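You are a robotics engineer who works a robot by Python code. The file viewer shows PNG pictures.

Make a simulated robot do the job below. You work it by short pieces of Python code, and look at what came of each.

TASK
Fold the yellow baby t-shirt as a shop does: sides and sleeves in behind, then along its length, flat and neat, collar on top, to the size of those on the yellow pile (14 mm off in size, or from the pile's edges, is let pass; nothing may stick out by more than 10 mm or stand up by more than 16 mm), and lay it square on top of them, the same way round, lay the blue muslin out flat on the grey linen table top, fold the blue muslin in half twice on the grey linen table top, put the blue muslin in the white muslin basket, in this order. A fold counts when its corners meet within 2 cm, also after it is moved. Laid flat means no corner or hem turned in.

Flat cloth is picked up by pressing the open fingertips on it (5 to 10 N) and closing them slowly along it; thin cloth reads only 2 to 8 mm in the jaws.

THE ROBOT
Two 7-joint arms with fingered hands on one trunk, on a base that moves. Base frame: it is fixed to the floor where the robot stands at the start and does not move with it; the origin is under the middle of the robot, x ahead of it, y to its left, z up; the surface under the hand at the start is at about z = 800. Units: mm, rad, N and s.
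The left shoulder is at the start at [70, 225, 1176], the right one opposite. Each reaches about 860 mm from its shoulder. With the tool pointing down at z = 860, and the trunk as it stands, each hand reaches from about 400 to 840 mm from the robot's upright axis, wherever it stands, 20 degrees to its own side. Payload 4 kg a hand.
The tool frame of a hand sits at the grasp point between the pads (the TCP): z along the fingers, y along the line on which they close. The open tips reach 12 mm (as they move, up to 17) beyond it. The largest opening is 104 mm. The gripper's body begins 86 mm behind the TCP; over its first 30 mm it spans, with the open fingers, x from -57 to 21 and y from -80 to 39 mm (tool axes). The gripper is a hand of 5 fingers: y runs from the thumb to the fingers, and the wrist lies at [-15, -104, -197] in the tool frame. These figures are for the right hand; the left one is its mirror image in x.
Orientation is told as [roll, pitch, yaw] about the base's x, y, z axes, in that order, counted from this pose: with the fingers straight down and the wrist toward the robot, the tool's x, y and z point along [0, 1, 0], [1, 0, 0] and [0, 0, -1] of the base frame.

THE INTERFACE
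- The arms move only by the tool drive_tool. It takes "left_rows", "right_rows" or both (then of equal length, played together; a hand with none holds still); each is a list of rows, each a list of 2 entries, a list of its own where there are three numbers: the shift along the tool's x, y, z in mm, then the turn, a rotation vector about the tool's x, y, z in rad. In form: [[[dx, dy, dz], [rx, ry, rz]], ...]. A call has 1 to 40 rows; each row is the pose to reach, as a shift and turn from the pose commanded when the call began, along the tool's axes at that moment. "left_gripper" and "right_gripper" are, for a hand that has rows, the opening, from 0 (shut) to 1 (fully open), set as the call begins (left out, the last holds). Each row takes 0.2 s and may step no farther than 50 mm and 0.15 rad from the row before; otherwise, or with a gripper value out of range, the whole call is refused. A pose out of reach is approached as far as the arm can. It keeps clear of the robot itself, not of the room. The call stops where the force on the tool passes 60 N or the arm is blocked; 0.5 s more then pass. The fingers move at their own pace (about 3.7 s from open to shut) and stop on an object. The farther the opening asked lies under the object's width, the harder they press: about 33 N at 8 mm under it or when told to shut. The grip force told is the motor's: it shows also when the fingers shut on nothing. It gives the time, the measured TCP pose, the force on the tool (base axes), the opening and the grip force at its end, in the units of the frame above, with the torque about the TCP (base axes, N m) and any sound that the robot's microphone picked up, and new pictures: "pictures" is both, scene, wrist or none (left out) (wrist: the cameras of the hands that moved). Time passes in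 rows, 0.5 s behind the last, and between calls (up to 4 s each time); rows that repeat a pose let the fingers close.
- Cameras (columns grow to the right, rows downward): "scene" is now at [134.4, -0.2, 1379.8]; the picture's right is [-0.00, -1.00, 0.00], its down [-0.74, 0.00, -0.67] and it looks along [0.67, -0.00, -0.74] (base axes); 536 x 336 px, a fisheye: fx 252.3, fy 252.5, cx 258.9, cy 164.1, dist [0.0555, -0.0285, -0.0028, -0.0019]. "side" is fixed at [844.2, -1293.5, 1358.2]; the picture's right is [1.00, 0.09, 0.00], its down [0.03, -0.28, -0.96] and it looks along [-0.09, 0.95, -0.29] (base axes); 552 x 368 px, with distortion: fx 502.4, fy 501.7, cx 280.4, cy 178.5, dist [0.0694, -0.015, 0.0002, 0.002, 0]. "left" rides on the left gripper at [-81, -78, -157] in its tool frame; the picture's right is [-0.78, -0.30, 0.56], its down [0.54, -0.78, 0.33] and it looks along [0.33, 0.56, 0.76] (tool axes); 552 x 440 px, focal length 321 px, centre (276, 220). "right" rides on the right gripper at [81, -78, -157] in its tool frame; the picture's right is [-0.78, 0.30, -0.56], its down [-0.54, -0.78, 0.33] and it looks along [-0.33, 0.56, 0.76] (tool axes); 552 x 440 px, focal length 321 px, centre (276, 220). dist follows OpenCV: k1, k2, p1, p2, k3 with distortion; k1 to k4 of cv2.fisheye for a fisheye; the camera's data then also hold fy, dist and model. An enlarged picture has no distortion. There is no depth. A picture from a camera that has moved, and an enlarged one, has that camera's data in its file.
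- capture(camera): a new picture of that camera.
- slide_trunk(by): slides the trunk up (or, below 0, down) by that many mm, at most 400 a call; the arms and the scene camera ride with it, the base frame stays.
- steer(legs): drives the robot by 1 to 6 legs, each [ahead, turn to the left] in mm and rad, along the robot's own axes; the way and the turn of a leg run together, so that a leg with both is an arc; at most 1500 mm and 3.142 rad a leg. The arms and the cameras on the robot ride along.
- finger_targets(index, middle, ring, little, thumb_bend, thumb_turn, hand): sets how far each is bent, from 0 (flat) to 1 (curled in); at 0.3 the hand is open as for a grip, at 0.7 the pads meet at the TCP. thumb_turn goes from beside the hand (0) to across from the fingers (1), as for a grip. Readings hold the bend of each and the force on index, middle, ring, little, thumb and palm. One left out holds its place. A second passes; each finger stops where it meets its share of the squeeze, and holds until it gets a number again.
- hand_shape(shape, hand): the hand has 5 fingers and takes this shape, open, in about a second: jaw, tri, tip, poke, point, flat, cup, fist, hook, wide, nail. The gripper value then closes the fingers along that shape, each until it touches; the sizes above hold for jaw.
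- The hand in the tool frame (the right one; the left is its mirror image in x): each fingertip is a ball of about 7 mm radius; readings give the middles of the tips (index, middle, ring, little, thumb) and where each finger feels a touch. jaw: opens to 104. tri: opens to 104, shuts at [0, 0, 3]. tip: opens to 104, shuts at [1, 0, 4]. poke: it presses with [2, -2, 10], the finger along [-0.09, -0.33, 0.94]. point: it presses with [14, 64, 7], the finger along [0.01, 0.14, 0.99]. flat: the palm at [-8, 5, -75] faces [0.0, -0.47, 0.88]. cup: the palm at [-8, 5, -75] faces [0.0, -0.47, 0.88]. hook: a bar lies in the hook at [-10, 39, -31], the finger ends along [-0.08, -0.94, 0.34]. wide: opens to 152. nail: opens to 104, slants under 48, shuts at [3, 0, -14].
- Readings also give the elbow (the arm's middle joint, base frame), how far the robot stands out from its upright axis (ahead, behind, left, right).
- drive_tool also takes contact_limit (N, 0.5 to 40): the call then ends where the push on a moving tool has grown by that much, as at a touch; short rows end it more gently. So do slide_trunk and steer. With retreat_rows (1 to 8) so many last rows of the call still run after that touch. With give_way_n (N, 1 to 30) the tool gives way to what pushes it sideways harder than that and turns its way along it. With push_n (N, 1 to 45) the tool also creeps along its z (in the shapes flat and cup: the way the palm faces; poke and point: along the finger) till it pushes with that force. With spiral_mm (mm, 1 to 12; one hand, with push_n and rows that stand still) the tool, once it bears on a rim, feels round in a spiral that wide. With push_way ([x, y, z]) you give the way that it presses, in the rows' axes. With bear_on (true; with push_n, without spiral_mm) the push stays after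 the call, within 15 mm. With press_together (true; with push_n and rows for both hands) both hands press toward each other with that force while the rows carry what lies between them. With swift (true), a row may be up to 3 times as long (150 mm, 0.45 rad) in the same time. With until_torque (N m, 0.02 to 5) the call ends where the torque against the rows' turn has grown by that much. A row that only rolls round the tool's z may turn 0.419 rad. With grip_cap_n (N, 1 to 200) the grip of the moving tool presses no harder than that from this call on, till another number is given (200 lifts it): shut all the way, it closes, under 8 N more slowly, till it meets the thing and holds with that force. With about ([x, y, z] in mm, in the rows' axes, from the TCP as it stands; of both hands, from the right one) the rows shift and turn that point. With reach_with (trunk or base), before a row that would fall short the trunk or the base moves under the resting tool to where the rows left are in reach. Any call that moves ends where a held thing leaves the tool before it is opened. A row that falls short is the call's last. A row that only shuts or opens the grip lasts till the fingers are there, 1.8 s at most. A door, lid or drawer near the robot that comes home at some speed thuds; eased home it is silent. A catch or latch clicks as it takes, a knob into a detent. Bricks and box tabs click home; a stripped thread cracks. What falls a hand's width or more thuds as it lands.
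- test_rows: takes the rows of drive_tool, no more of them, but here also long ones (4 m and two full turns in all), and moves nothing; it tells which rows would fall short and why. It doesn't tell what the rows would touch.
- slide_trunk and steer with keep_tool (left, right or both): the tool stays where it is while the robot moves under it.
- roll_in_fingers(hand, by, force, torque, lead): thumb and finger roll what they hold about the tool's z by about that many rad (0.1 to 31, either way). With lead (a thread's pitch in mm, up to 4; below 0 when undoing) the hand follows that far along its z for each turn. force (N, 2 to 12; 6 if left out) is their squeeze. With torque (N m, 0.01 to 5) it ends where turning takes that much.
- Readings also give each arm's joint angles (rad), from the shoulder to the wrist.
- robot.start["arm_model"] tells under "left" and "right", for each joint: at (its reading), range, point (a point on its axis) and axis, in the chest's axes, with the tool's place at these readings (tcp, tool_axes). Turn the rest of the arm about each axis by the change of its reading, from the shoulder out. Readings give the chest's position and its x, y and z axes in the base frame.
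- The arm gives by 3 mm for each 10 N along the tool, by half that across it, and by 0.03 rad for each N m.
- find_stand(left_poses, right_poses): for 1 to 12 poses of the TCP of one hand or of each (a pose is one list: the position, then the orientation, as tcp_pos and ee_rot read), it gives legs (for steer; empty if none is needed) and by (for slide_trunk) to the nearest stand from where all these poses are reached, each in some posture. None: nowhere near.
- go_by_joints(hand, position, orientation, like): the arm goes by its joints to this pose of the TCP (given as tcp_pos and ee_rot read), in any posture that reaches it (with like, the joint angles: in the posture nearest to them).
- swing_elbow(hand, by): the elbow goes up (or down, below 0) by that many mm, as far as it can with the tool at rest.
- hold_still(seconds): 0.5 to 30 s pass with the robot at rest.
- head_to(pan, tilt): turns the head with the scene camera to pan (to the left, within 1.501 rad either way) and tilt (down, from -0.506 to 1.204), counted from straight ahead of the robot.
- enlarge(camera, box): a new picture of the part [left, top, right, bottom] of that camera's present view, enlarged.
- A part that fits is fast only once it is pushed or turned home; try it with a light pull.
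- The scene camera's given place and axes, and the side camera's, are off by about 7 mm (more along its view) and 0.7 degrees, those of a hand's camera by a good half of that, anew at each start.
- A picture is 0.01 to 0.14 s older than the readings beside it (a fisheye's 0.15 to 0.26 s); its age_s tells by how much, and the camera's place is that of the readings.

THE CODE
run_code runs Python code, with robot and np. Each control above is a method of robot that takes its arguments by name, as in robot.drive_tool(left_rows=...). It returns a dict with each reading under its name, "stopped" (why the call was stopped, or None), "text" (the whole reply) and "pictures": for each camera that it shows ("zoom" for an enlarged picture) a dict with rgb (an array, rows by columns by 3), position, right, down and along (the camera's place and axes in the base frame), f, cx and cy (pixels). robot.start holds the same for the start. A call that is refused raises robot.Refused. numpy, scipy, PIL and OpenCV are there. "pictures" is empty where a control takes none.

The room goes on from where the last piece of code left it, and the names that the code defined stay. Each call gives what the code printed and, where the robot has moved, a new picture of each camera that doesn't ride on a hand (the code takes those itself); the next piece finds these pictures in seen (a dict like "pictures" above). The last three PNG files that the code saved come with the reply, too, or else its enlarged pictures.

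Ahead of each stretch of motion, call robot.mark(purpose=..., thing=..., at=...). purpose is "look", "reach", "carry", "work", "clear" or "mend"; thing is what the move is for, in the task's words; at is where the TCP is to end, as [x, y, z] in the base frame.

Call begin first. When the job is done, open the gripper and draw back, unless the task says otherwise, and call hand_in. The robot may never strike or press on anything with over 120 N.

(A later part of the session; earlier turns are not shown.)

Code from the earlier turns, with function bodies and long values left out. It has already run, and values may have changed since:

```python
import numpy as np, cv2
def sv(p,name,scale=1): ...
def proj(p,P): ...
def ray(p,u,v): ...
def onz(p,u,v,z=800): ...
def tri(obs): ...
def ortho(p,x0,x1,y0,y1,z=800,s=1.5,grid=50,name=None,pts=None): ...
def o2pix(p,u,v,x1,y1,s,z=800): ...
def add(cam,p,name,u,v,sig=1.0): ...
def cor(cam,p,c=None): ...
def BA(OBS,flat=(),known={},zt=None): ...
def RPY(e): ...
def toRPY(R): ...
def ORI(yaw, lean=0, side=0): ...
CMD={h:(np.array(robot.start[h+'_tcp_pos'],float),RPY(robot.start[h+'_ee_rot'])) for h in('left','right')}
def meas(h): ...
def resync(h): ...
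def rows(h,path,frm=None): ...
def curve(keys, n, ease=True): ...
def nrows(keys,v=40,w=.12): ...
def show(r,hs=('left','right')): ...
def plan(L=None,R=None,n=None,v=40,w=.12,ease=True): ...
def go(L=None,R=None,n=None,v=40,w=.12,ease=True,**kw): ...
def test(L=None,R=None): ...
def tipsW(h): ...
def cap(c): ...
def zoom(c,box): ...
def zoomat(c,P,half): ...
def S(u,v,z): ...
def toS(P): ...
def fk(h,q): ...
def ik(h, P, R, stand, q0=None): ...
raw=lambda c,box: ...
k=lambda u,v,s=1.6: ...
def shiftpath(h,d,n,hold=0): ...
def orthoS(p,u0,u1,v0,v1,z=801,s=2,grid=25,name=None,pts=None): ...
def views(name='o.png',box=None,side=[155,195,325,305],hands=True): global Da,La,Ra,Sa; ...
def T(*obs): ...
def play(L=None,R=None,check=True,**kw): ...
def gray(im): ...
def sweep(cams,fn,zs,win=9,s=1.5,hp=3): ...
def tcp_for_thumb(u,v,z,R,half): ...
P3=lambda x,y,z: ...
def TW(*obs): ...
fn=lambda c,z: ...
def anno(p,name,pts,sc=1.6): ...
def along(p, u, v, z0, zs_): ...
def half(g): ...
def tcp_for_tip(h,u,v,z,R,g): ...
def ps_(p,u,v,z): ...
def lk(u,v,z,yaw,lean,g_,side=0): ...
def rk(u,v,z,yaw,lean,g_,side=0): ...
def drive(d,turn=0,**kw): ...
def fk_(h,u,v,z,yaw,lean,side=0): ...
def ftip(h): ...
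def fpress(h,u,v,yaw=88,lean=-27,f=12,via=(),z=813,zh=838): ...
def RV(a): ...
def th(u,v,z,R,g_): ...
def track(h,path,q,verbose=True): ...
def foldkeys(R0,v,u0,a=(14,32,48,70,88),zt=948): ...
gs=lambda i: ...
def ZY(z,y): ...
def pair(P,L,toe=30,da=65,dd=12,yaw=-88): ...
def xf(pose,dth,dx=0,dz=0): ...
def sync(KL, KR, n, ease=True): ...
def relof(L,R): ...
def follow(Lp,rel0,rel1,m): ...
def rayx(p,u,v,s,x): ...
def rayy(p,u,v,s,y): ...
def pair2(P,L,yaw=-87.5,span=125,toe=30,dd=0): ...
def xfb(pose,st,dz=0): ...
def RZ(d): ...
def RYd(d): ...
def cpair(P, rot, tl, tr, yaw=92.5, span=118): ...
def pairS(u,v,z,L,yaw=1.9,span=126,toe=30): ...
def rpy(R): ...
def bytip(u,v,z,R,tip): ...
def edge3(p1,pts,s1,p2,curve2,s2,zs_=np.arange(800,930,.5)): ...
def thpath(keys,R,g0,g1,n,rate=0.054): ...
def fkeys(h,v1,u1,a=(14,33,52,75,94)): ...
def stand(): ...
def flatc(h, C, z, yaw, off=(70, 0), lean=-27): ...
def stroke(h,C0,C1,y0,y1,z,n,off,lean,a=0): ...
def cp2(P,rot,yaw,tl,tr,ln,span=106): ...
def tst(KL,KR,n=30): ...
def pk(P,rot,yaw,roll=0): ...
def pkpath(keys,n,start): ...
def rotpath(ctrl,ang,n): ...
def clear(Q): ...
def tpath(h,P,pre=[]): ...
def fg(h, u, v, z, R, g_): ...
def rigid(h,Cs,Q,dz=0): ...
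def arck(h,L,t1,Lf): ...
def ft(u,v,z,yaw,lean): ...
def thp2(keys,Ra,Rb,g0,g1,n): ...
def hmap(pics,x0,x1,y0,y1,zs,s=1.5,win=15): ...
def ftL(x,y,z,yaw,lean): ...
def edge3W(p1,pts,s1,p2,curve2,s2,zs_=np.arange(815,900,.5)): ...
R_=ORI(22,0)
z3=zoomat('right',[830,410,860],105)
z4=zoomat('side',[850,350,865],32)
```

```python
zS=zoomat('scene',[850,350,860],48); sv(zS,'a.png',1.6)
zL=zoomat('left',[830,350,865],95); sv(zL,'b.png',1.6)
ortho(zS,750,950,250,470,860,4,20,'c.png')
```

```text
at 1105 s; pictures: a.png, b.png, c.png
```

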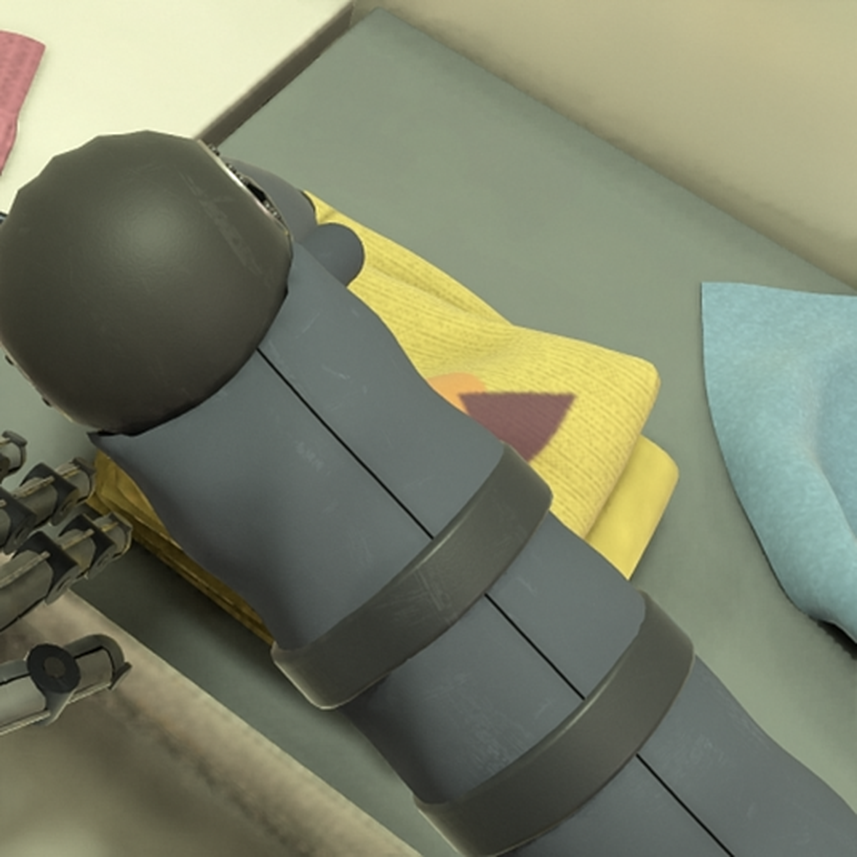

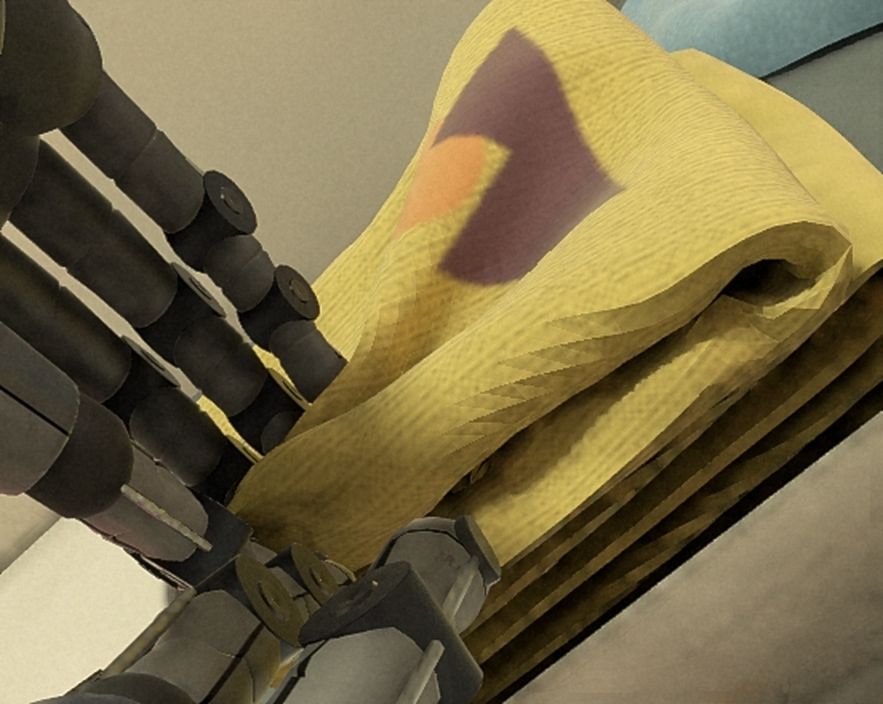

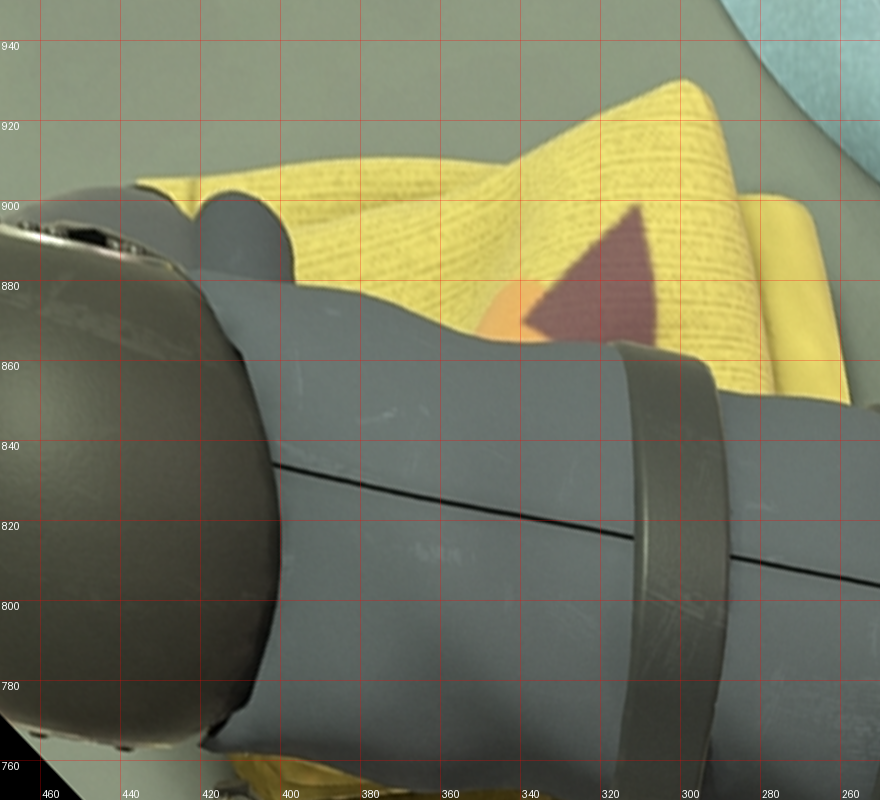

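```python
robot.mark(purpose='mend',thing='yellow baby t-shirt',at=[806,407,870])
r=play(R=curve([CMD['right'],(np.array([806,407,870.]),ORI(18,0))],4))
z4=zoomat('side',[850,350,865],32); sv(z4,'c.png',1.6)
zS=zoomat('scene',[850,350,860],48); ortho(zS,750,950,250,470,860,4,20,'b.png')
zL=zoomat('left',[830,350,865],95); sv(zL,'a.png',1.6)
```

```text
t 1106.6 stopped None
  right [805.7, 407.4, 869.8] [-0.   -0.    0.32] F [0.3, -0.1, 1.1] w 0.0 g 11.7 ff [0.0, 0.1, 0.0, 0.0, 0.0, 0.0]
at 1107 s; pictures: scene, side, c.png, b.png, a.png
```

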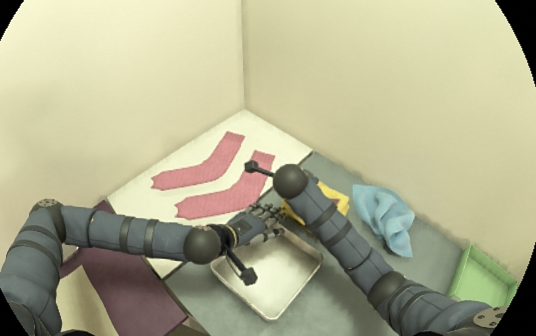

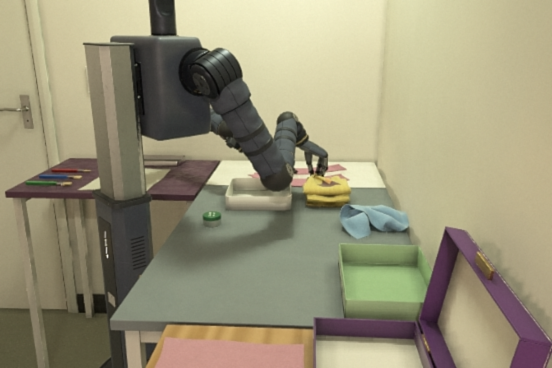

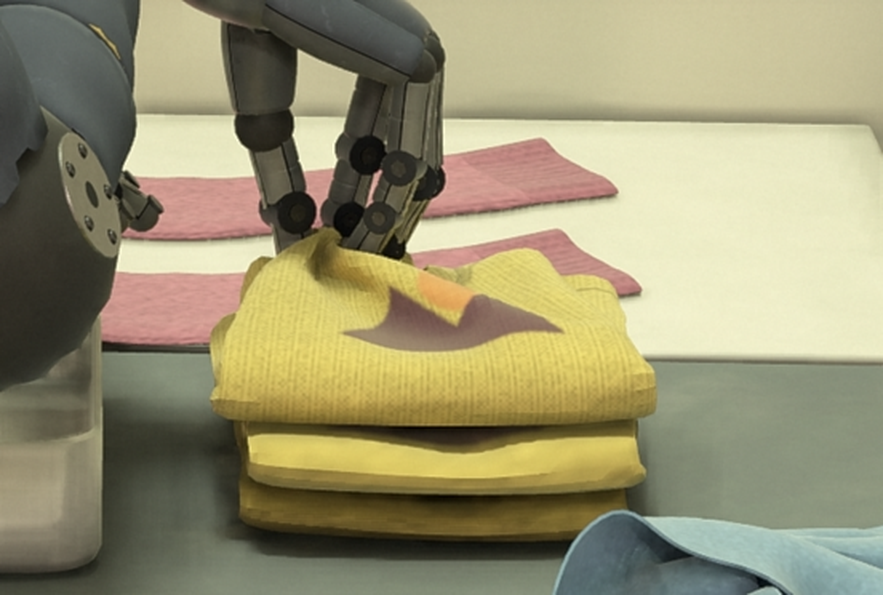

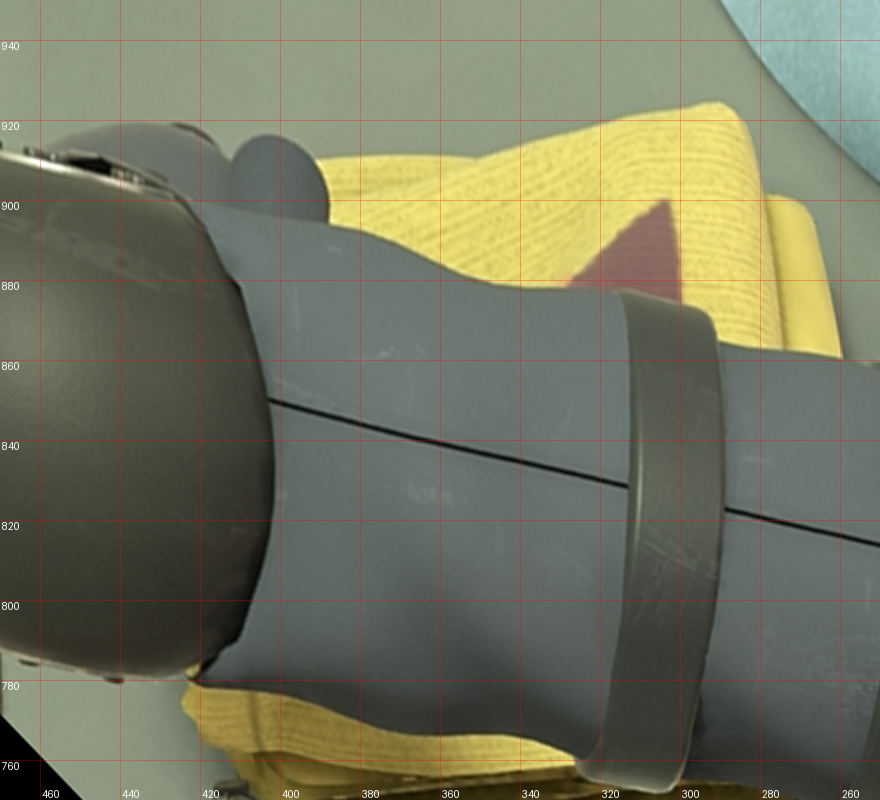

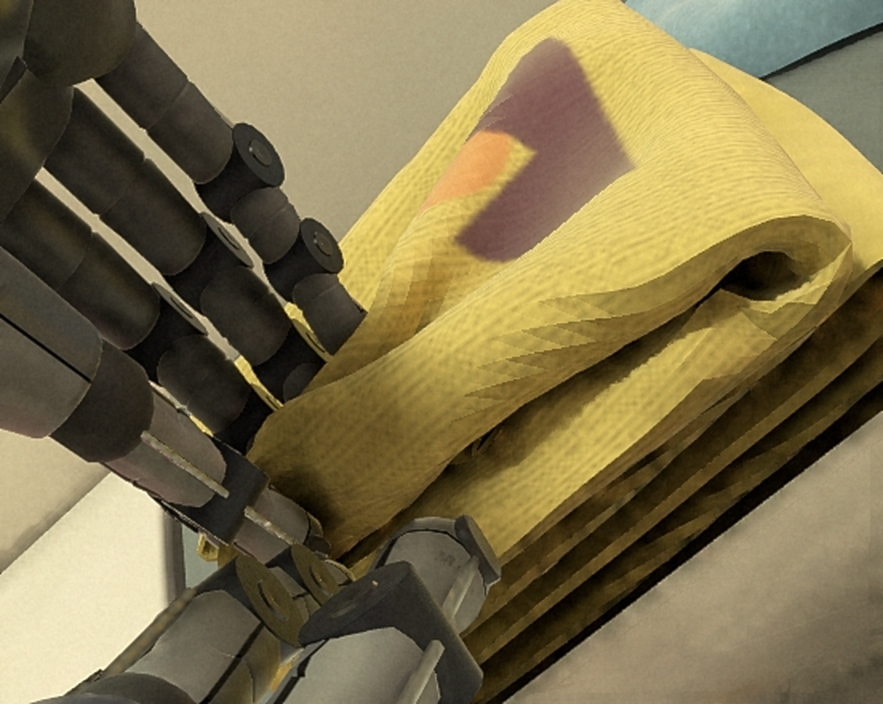

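```python
robot.mark(purpose='clear',thing='yellow baby t-shirt',at=[835,385,950])
r=play(R=shiftpath('right',[4,2,0],5,2),rg=0.4)
r=play(R=curve([CMD['right'],(np.array([812,408,895.]),ORI(18,0)),(np.array([830,385,945.]),ORI(22,-5))],8))
z4=zoomat('side',[850,350,865],32); sv(z4,'c.png',1.6)
zR=zoomat('right',[840,380,860],130); sv(zR,'b.png',1.6)
zL=zoomat('left',[830,370,865],95); sv(zL,'a.png',1.6)
```

```text
t 1108.8 stopped None
  right [810.2, 409.3, 870.1] [-0.   -0.    0.32] F [0.6, -0.6, 0.1] w 41.6 g 0.1 ff [0.0, 0.0, 0.0, 0.0, 0.1, 0.1]
t 1110.9 stopped None
  right [830.1, 385.0, 945.5] [ 0.   -0.08  0.38] F [0.8, -1.6, -0.6] w 41.6 g 0.0 ff [0.0, 0.0, 0.0, 0.1, 0.1, 0.1]
at 1111 s; pictures: scene, side, c.png, b.png, a.png
```

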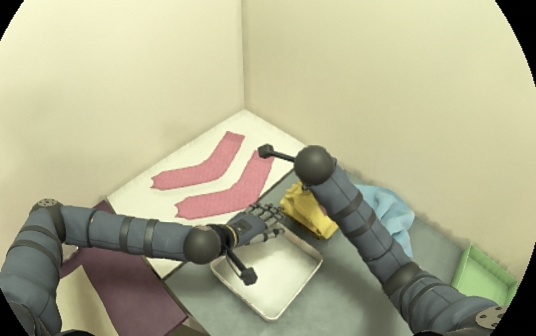

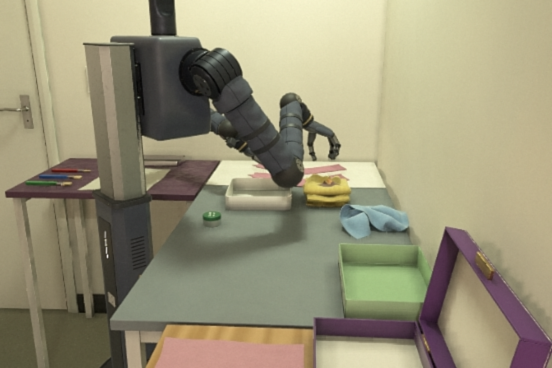

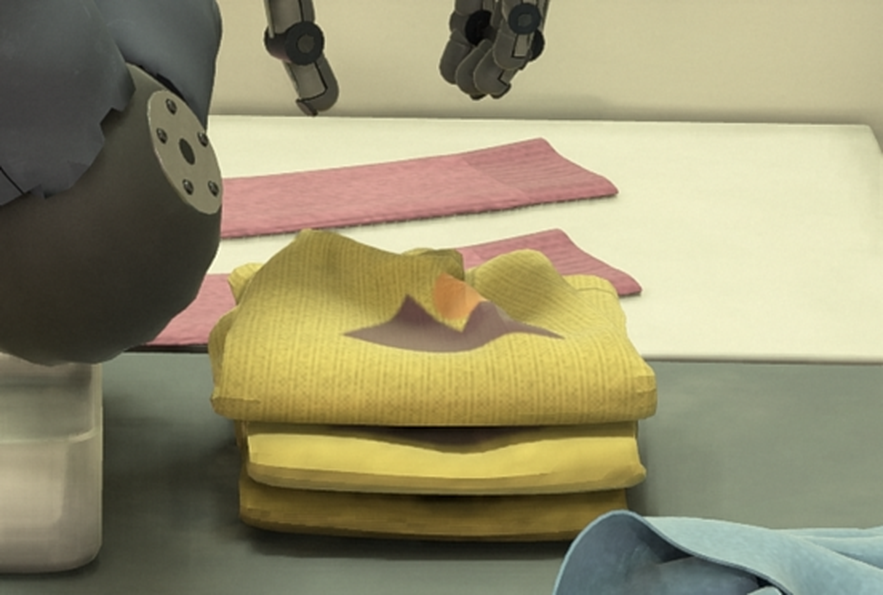

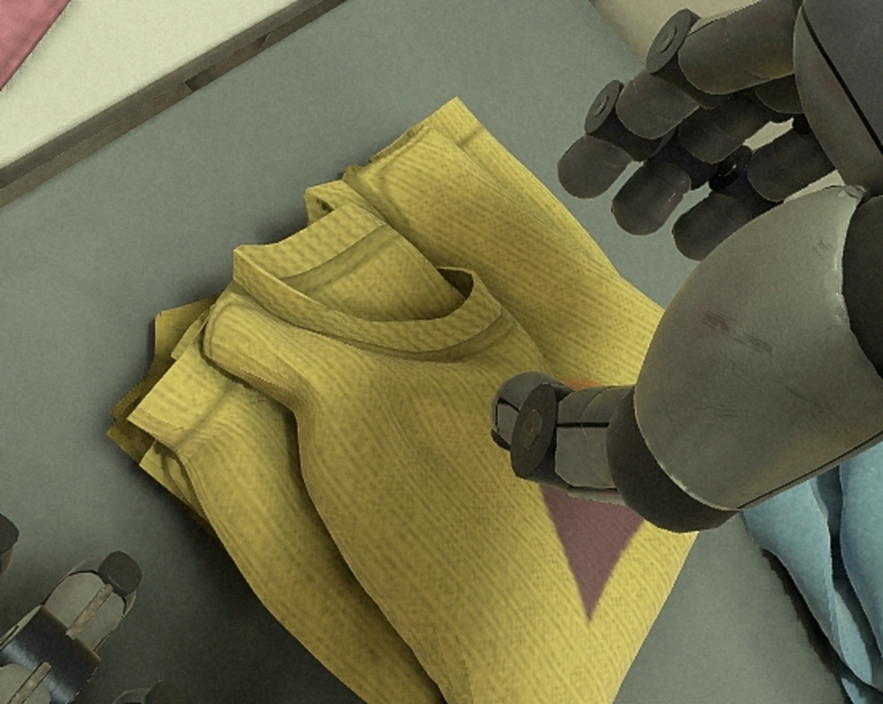

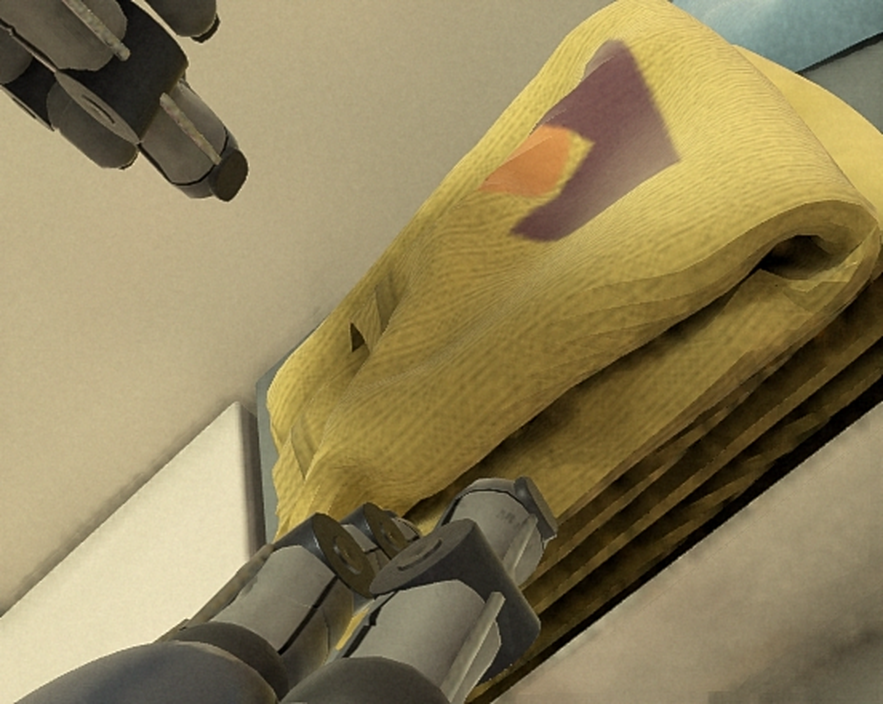

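```python
zS=zoomat('scene',[850,350,860],48); ortho(zS,740,950,250,470,865,4,20,'a.png')
ortho(zR,740,950,250,470,865,4,20,'b.png')
sv(zS,'c.png',1.6)
print(zR['position'])
```

```text
[ 714.6941223   424.1040726  1095.98658821]
at 1111 s; pictures: a.png, b.png, c.png
```

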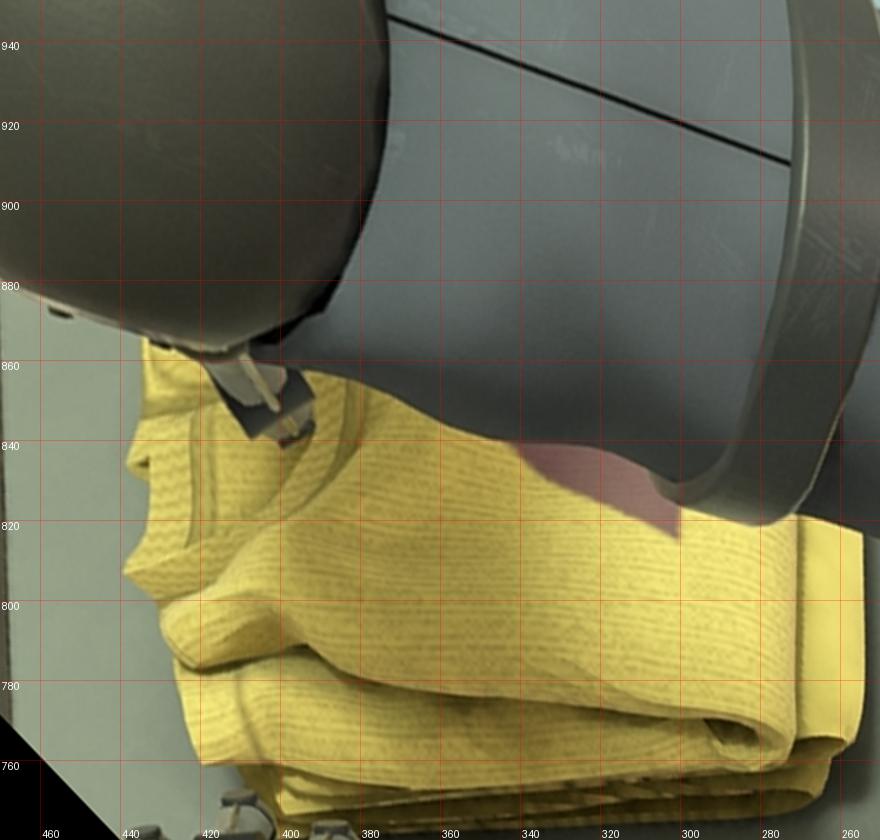

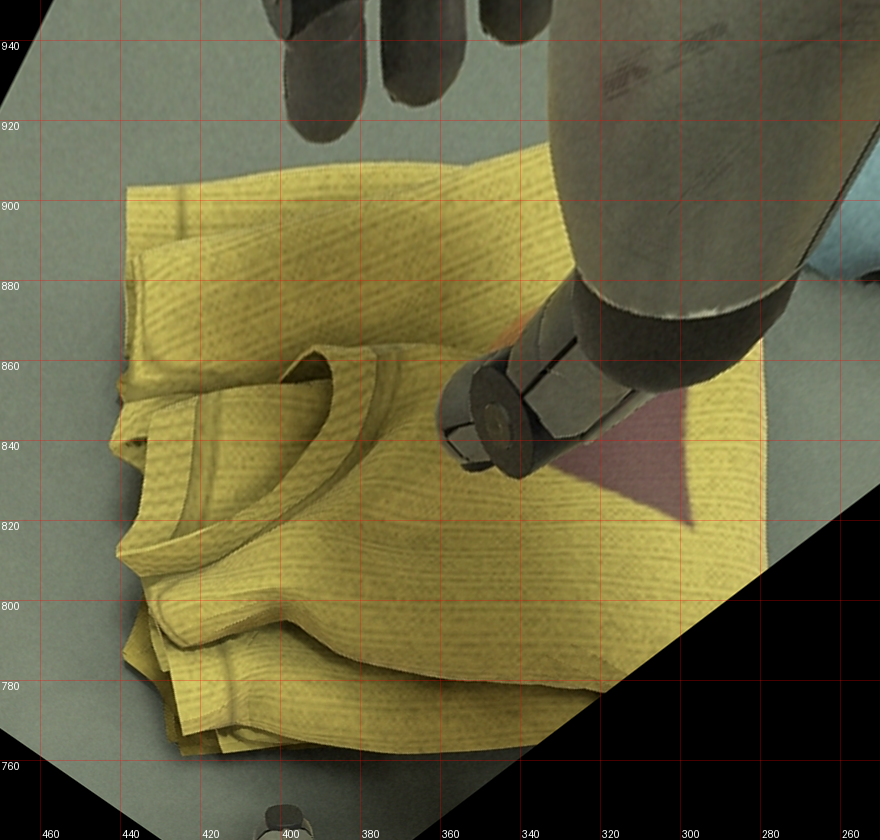

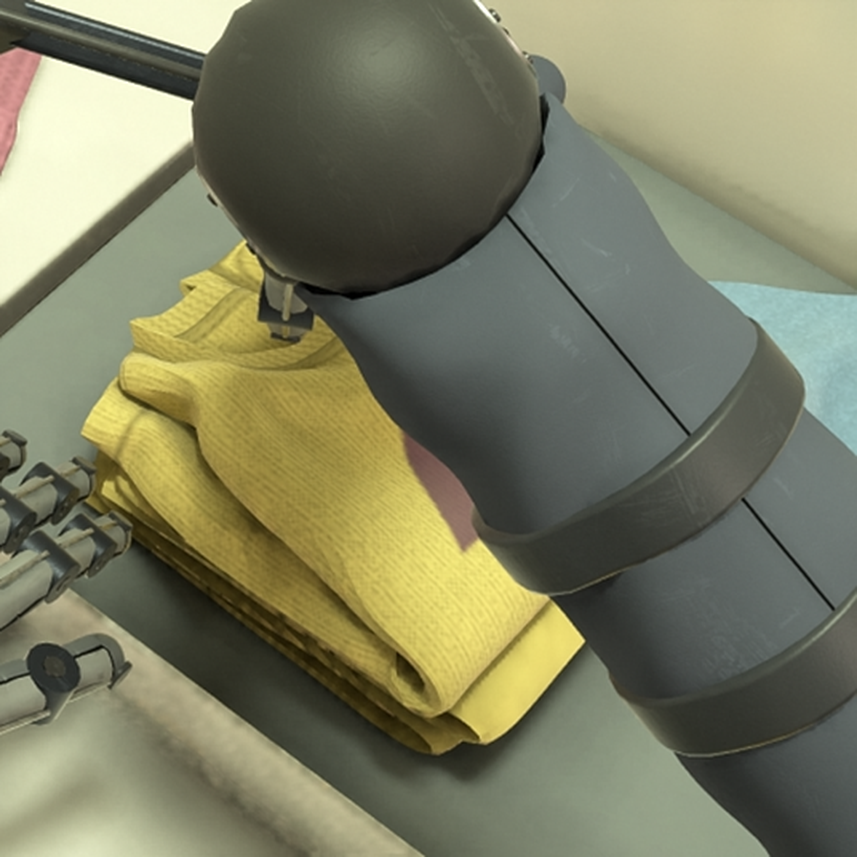

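```python
def fj(x,y,z,R,g): return (np.array([x,y,z],float)-R@np.array([-11,half(g),4.]),R)
Rj=ORI(20,18); g=.8
P=curve([CMD['right'],fj(874,404,900,ORI(20,12),g),fj(875,404,863.5,Rj,g)],10)+[fj(x,404,863.5,Rj,g) for x in (877,881,886,890)]
print(tpath('right',P))
p,R=P[-5]; print([(p+R@np.array(t)).round(0) for t in ([6,half(g),3],[-11,half(g),4],[-28,half(g),0],[-43,half(g),-19],[0,-half(g),2])])
```

```text
['every row is in reach']
[array([869., 420., 864.]), array([875., 404., 864.]), array([882., 388., 867.]), array([893., 376., 885.]), array([784., 383., 896.])]
at 1111 s; pictures: scene, side
```

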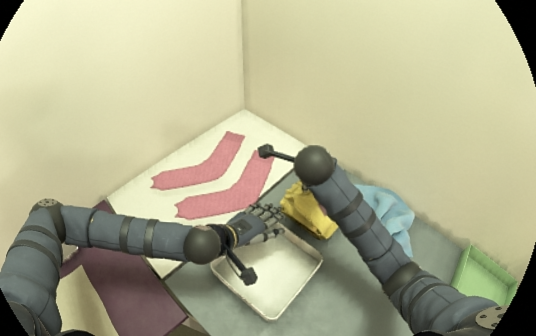

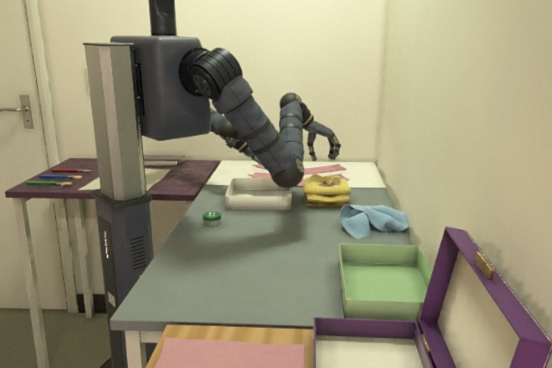

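```python
robot.mark(purpose='mend',thing='yellow baby t-shirt',at=P[-1][0].round().tolist())
r=play(R=P,rg=g)
print(tipsW('right').round(0))
z4=zoomat('side',[850,350,865],32); sv(z4,'c.png',1.6)
zR=zoomat('right',[850,400,860],130); sv(zR,'b.png',1.6)
ortho(zR,740,950,250,470,860,4,20,'a.png');
```

```text
t 1114.0 stopped None
  right [843.6, 399.4, 882.3] [0.   0.31 0.35] F [-0.4, 1.1, 1.2] w 83.6 g 0.0 ff [0.1, 0.1, 0.0, 0.0, 0.0, 0.0]
[[883. 420. 864.]
 [889. 404. 864.]
 [896. 390. 867.]
 [904. 377. 881.]
 [798. 382. 895.]]
at 1114 s; pictures: scene, side, c.png, b.png, a.png
```

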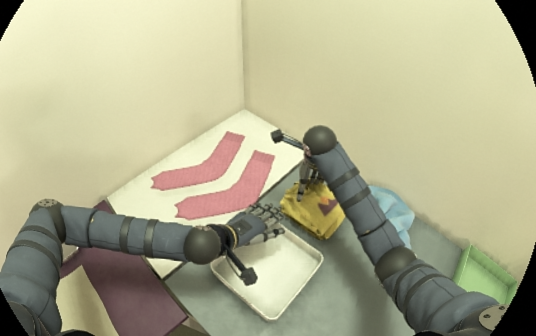

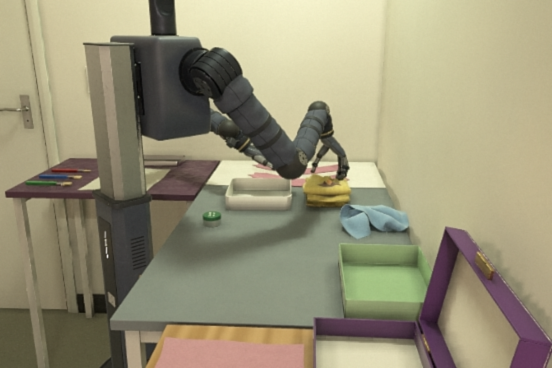

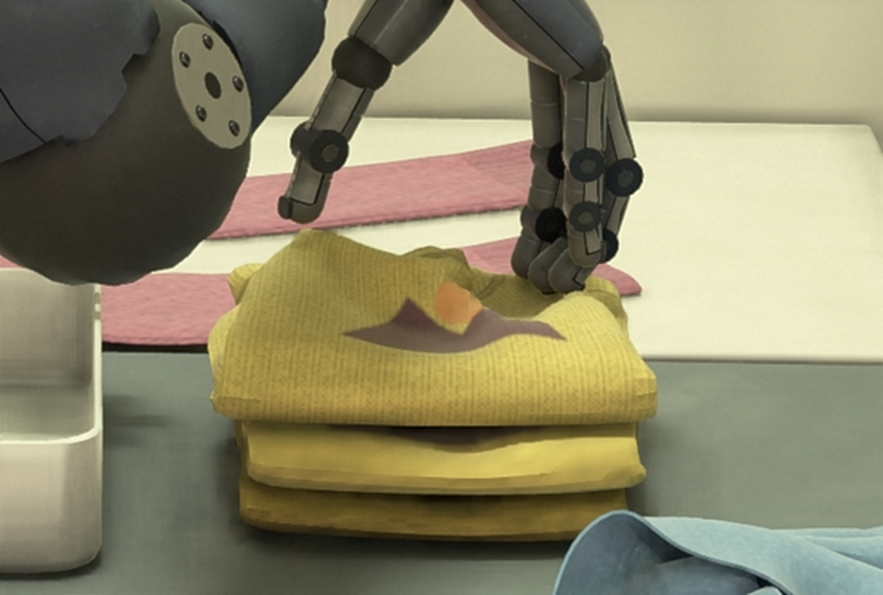

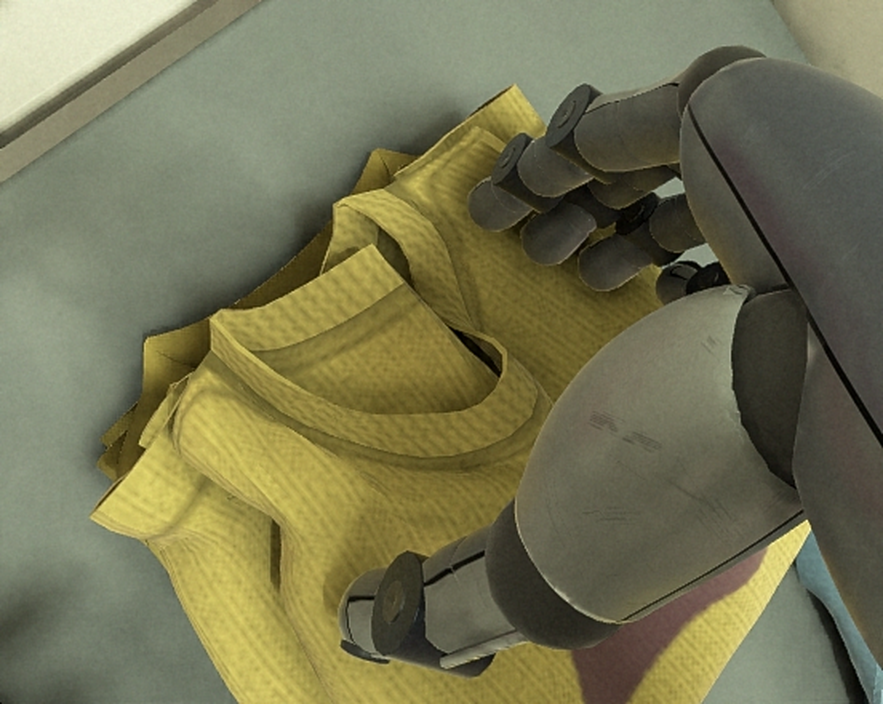

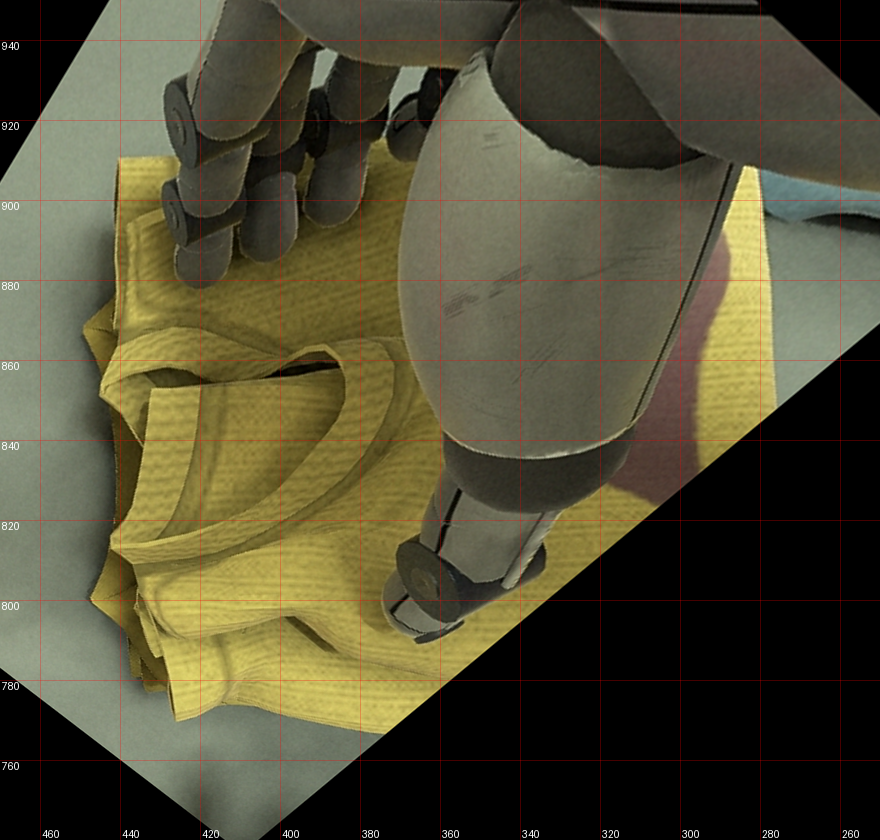

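```python
P=[fj(890,404,860.5,Rj,g)]+[fj(x,404,860.3,Rj,g) for x in (892,896,901,905,908)]
robot.mark(purpose='mend',thing='yellow baby t-shirt',at=P[-1][0].round().tolist())
r=play(R=P)
print(tipsW('right').round(0))
z4=zoomat('side',[850,350,865],32); sv(z4,'c.png',1.6)
zR=zoomat('right',[850,400,860],140); sv(zR,'b.png',1.6)
ortho(zR,740,950,250,470,860,4,20,'a.png');
```

```text
t 1115.6 stopped None
  right [860.8, 399.4, 879.6] [0.   0.31 0.35] F [0.2, -0.6, 1.3] w 83.6 g 0.0 ff [0.0, 0.0, 0.0, 0.0, 0.1, 0.0]
[[900. 420. 861.]
 [906. 404. 861.]
 [913. 390. 865.]
 [921. 377. 878.]
 [815. 382. 892.]]
at 1116 s; pictures: scene, side, c.png, b.png, a.png
```

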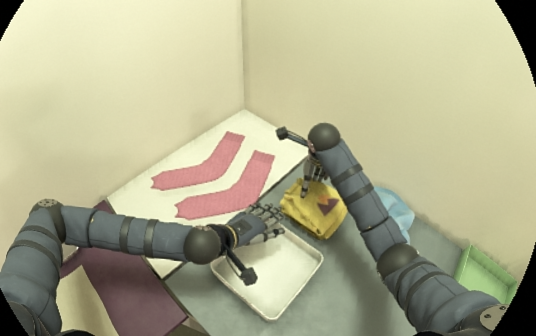

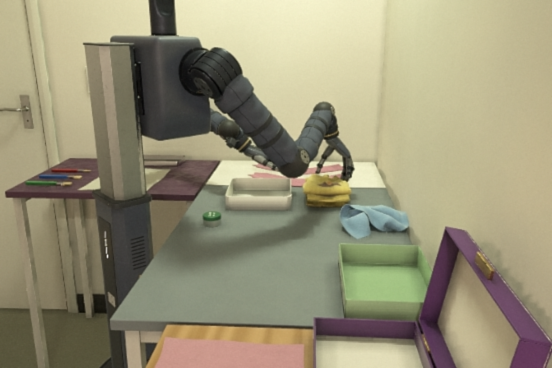

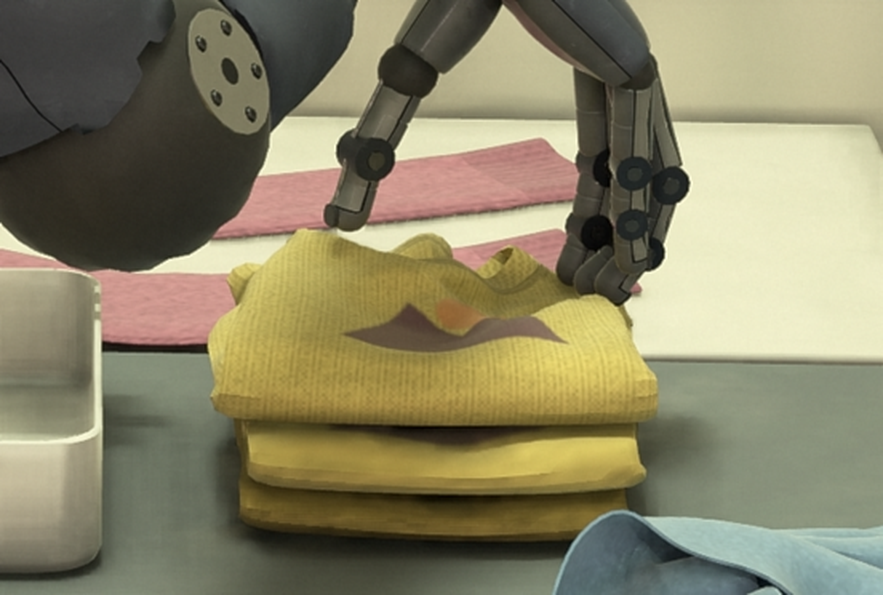

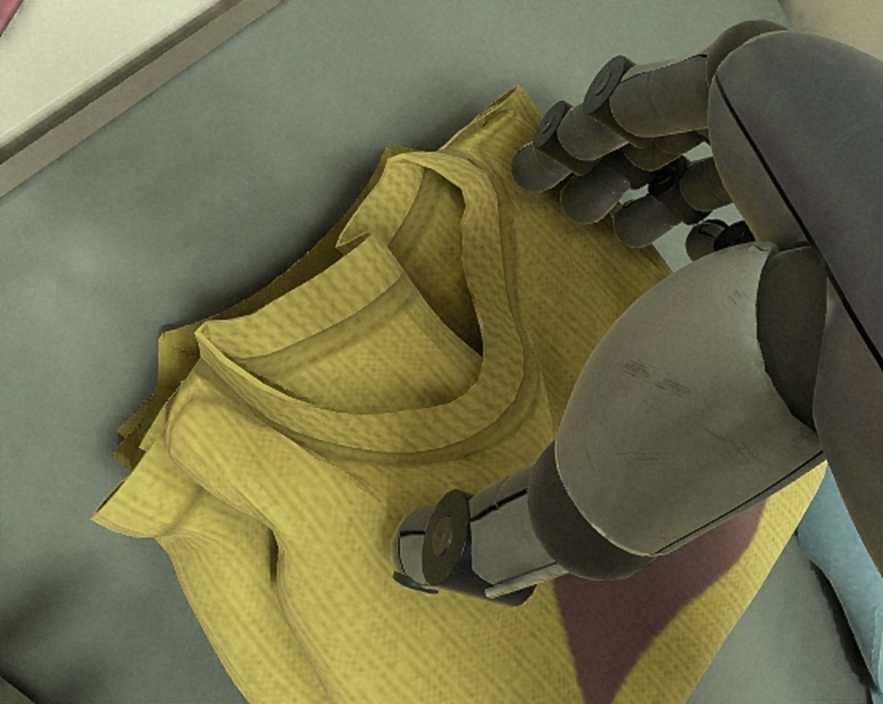

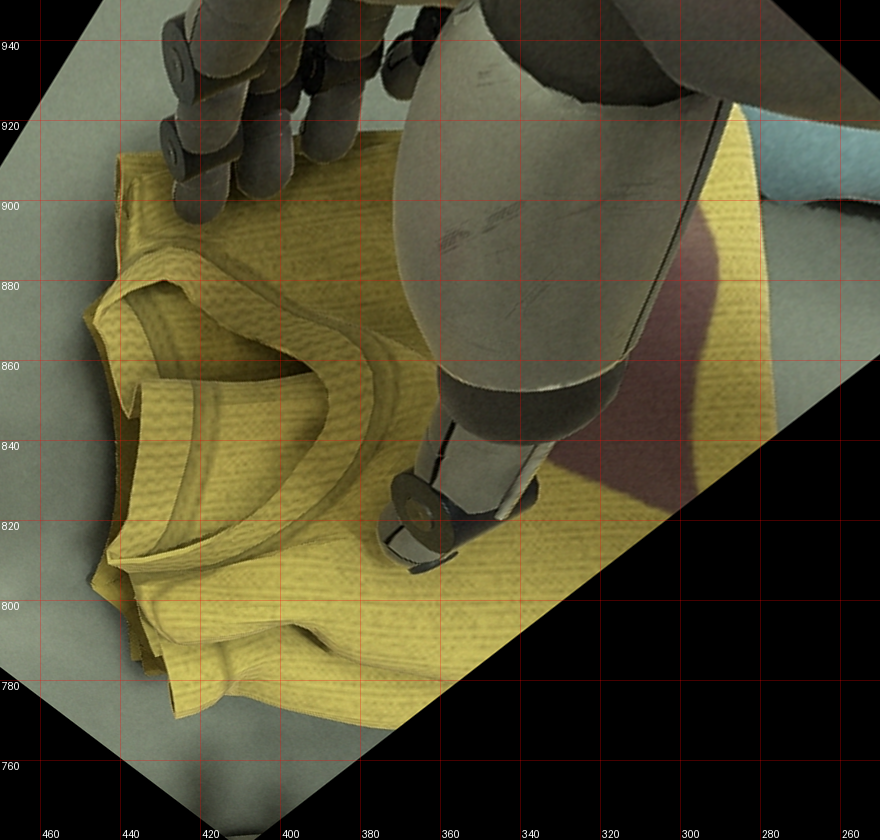

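```python
P=[fj(x,403,860,Rj,g) for x in (911,915,918,920)]+curve([fj(920,403,860,Rj,g),fj(921,403,875,Rj,g),fj(915,395,915,ORI(22,10),g)],6)
robot.mark(purpose='mend',thing='yellow baby t-shirt',at=P[-1][0].round().tolist())
r=play(R=P)
z4=zoomat('side',[850,350,865],32); sv(z4,'c.png',1.6)
zR=zoomat('right',[850,385,860],140); sv(zR,'b.png',1.6)
ortho(zR,740,950,250,470,860,4,20,'a.png'); print(zR['position'])
```

```text
t 1118.0 stopped None
  right [866.1, 387.8, 927.7] [-0.    0.18  0.39] F [0.5, 0.3, -1.6] w 83.6 g 0.1 ff [0.1, 0.0, 0.0, 0.1, 0.1, 0.1]
[ 789.18394905  442.53406861 1096.72168911]
at 1118 s; pictures: scene, side, c.png, b.png, a.png
```

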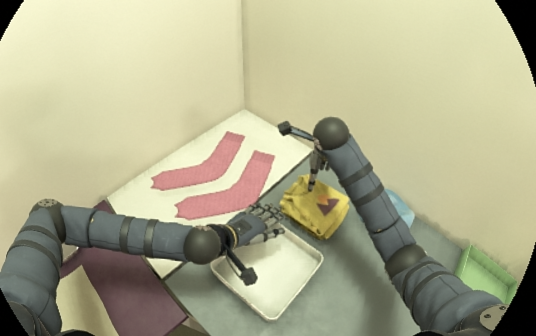

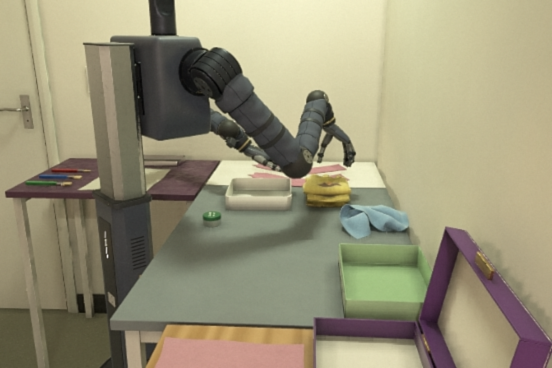

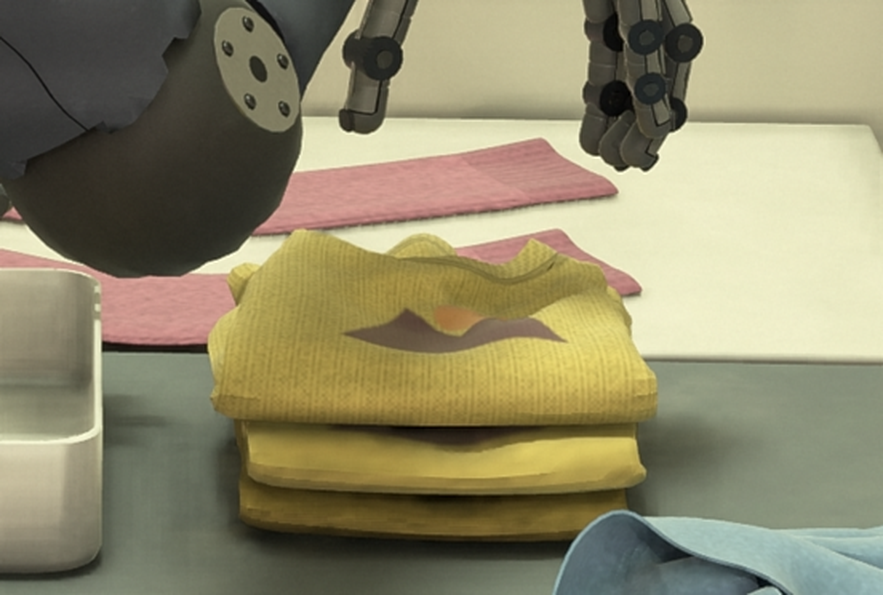

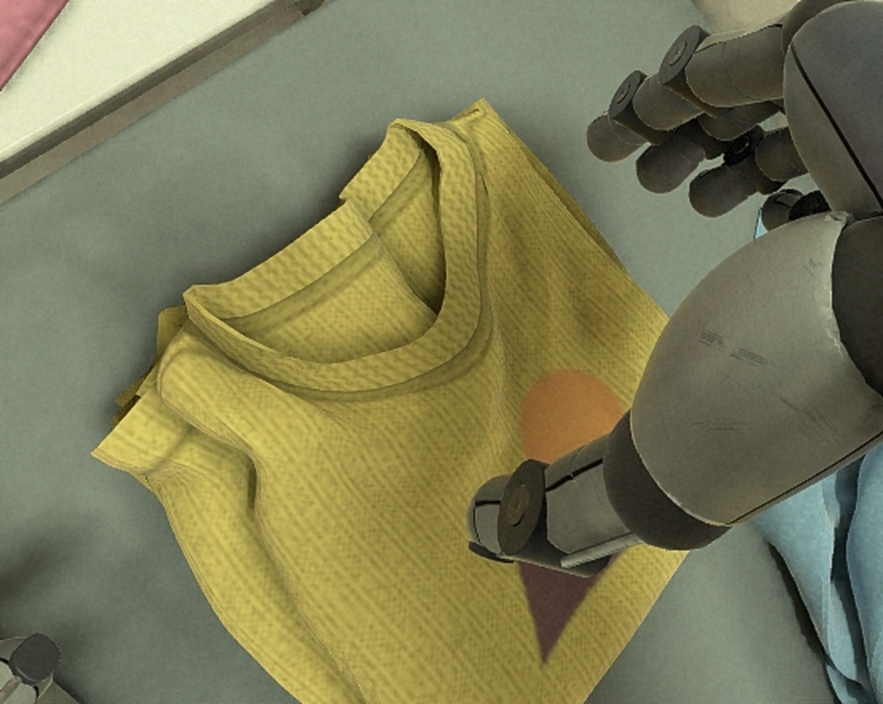

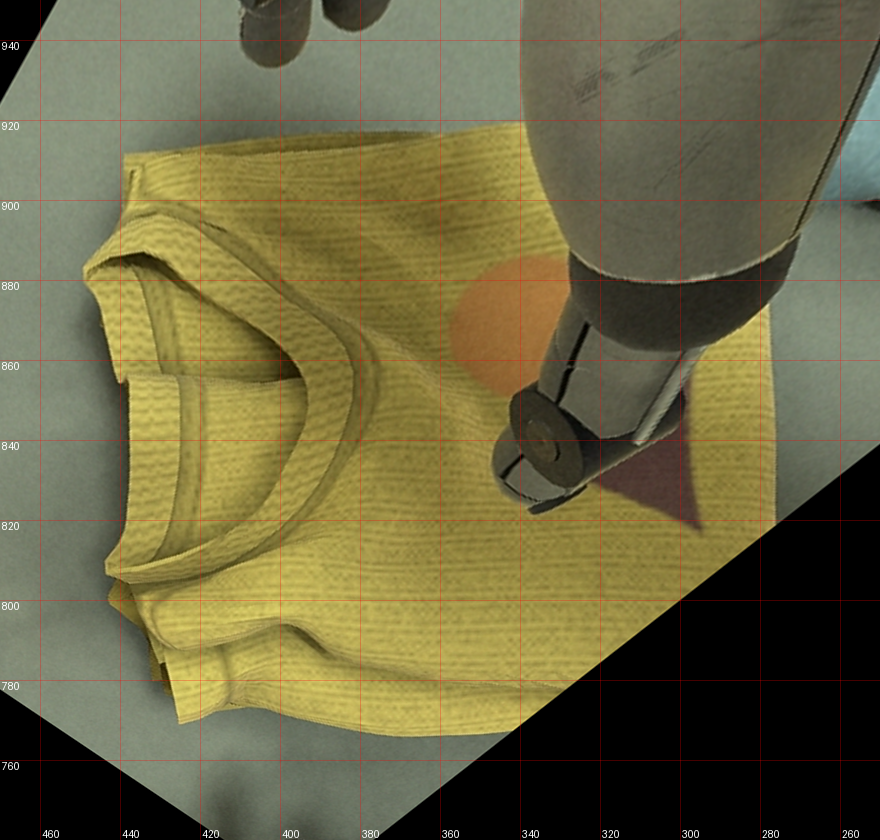

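```python
zS=zoomat('scene',[845,355,860],42); sv(zS,'a.png',1.6)
zL=zoomat('left',[830,370,865],95); sv(zL,'b.png',1.6)
Z,C=hmap([zS,zR],760,930,265,455,np.arange(842,890,1.),s=2.5,win=21)
np.set_printoptions(linewidth=200)
print('y   ',np.arange(445,270,-12))
for x in range(920,765,-10):
    i=int((930-x)*2.5); print(x,' '.join(('%4d'%Z[i,int((455-y)*2.5)] if C[i,int((455-y)*2.5)]>.55 else '   .') for y in range(445,270,-12)))
ortho(zS,740,950,250,470,862,4,20,'c.png');
```

```text
y    [445 433 421 409 397 385 373 361 349 337 325 313 301 289 277]
920    .    .    .    .  848    .    .    .    .    .    .    .    .    .    .
910    .    .  876    .    .    .    .    .    .    .    .    .    .    .    .
900  856    .    .    .    .    .    .    .    .    .    .    .    .    .    .
890  858    .    .    .    .    .    .    .    .    .    .    .    .    .    .
880    .    .    .    .    .    .    .    .    .    .    .    .    .    .    .
870  854  853    .    .    .    .    .    .    .  865    .    .    .    .    .
860    .    .    .    .    .    .    .    .    .  848    .    .    .    .  856
850    .    .    .    .    .    .    .    .    .    .    .    .    .    .    .
840    .  869  870    .    .  872    .    .    .    .  884  880    .    .  856
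830    .    .    .    .    .    .    .    .    .    .    .    .  865    .    .
820  855  859    .    .    .    .  868    .    .    .    .    .    .    .    .
810    .    .    .    .    .    .    .    .    .    .    .    .    .    .    .
800    .    .    .    .    .  873    .    .    .    .    .    .    .    .    .
790    .    .    .    .    .    .    .    .    .    .    .    .    .    .    .
780    .  859    .    .    .    .    .    .    .    .    .    .    .    .    .
770  877    .    .    .    .    .    .    .    .    .    .    .    .    .    .
at 1118 s; pictures: a.png, b.png, c.png
```

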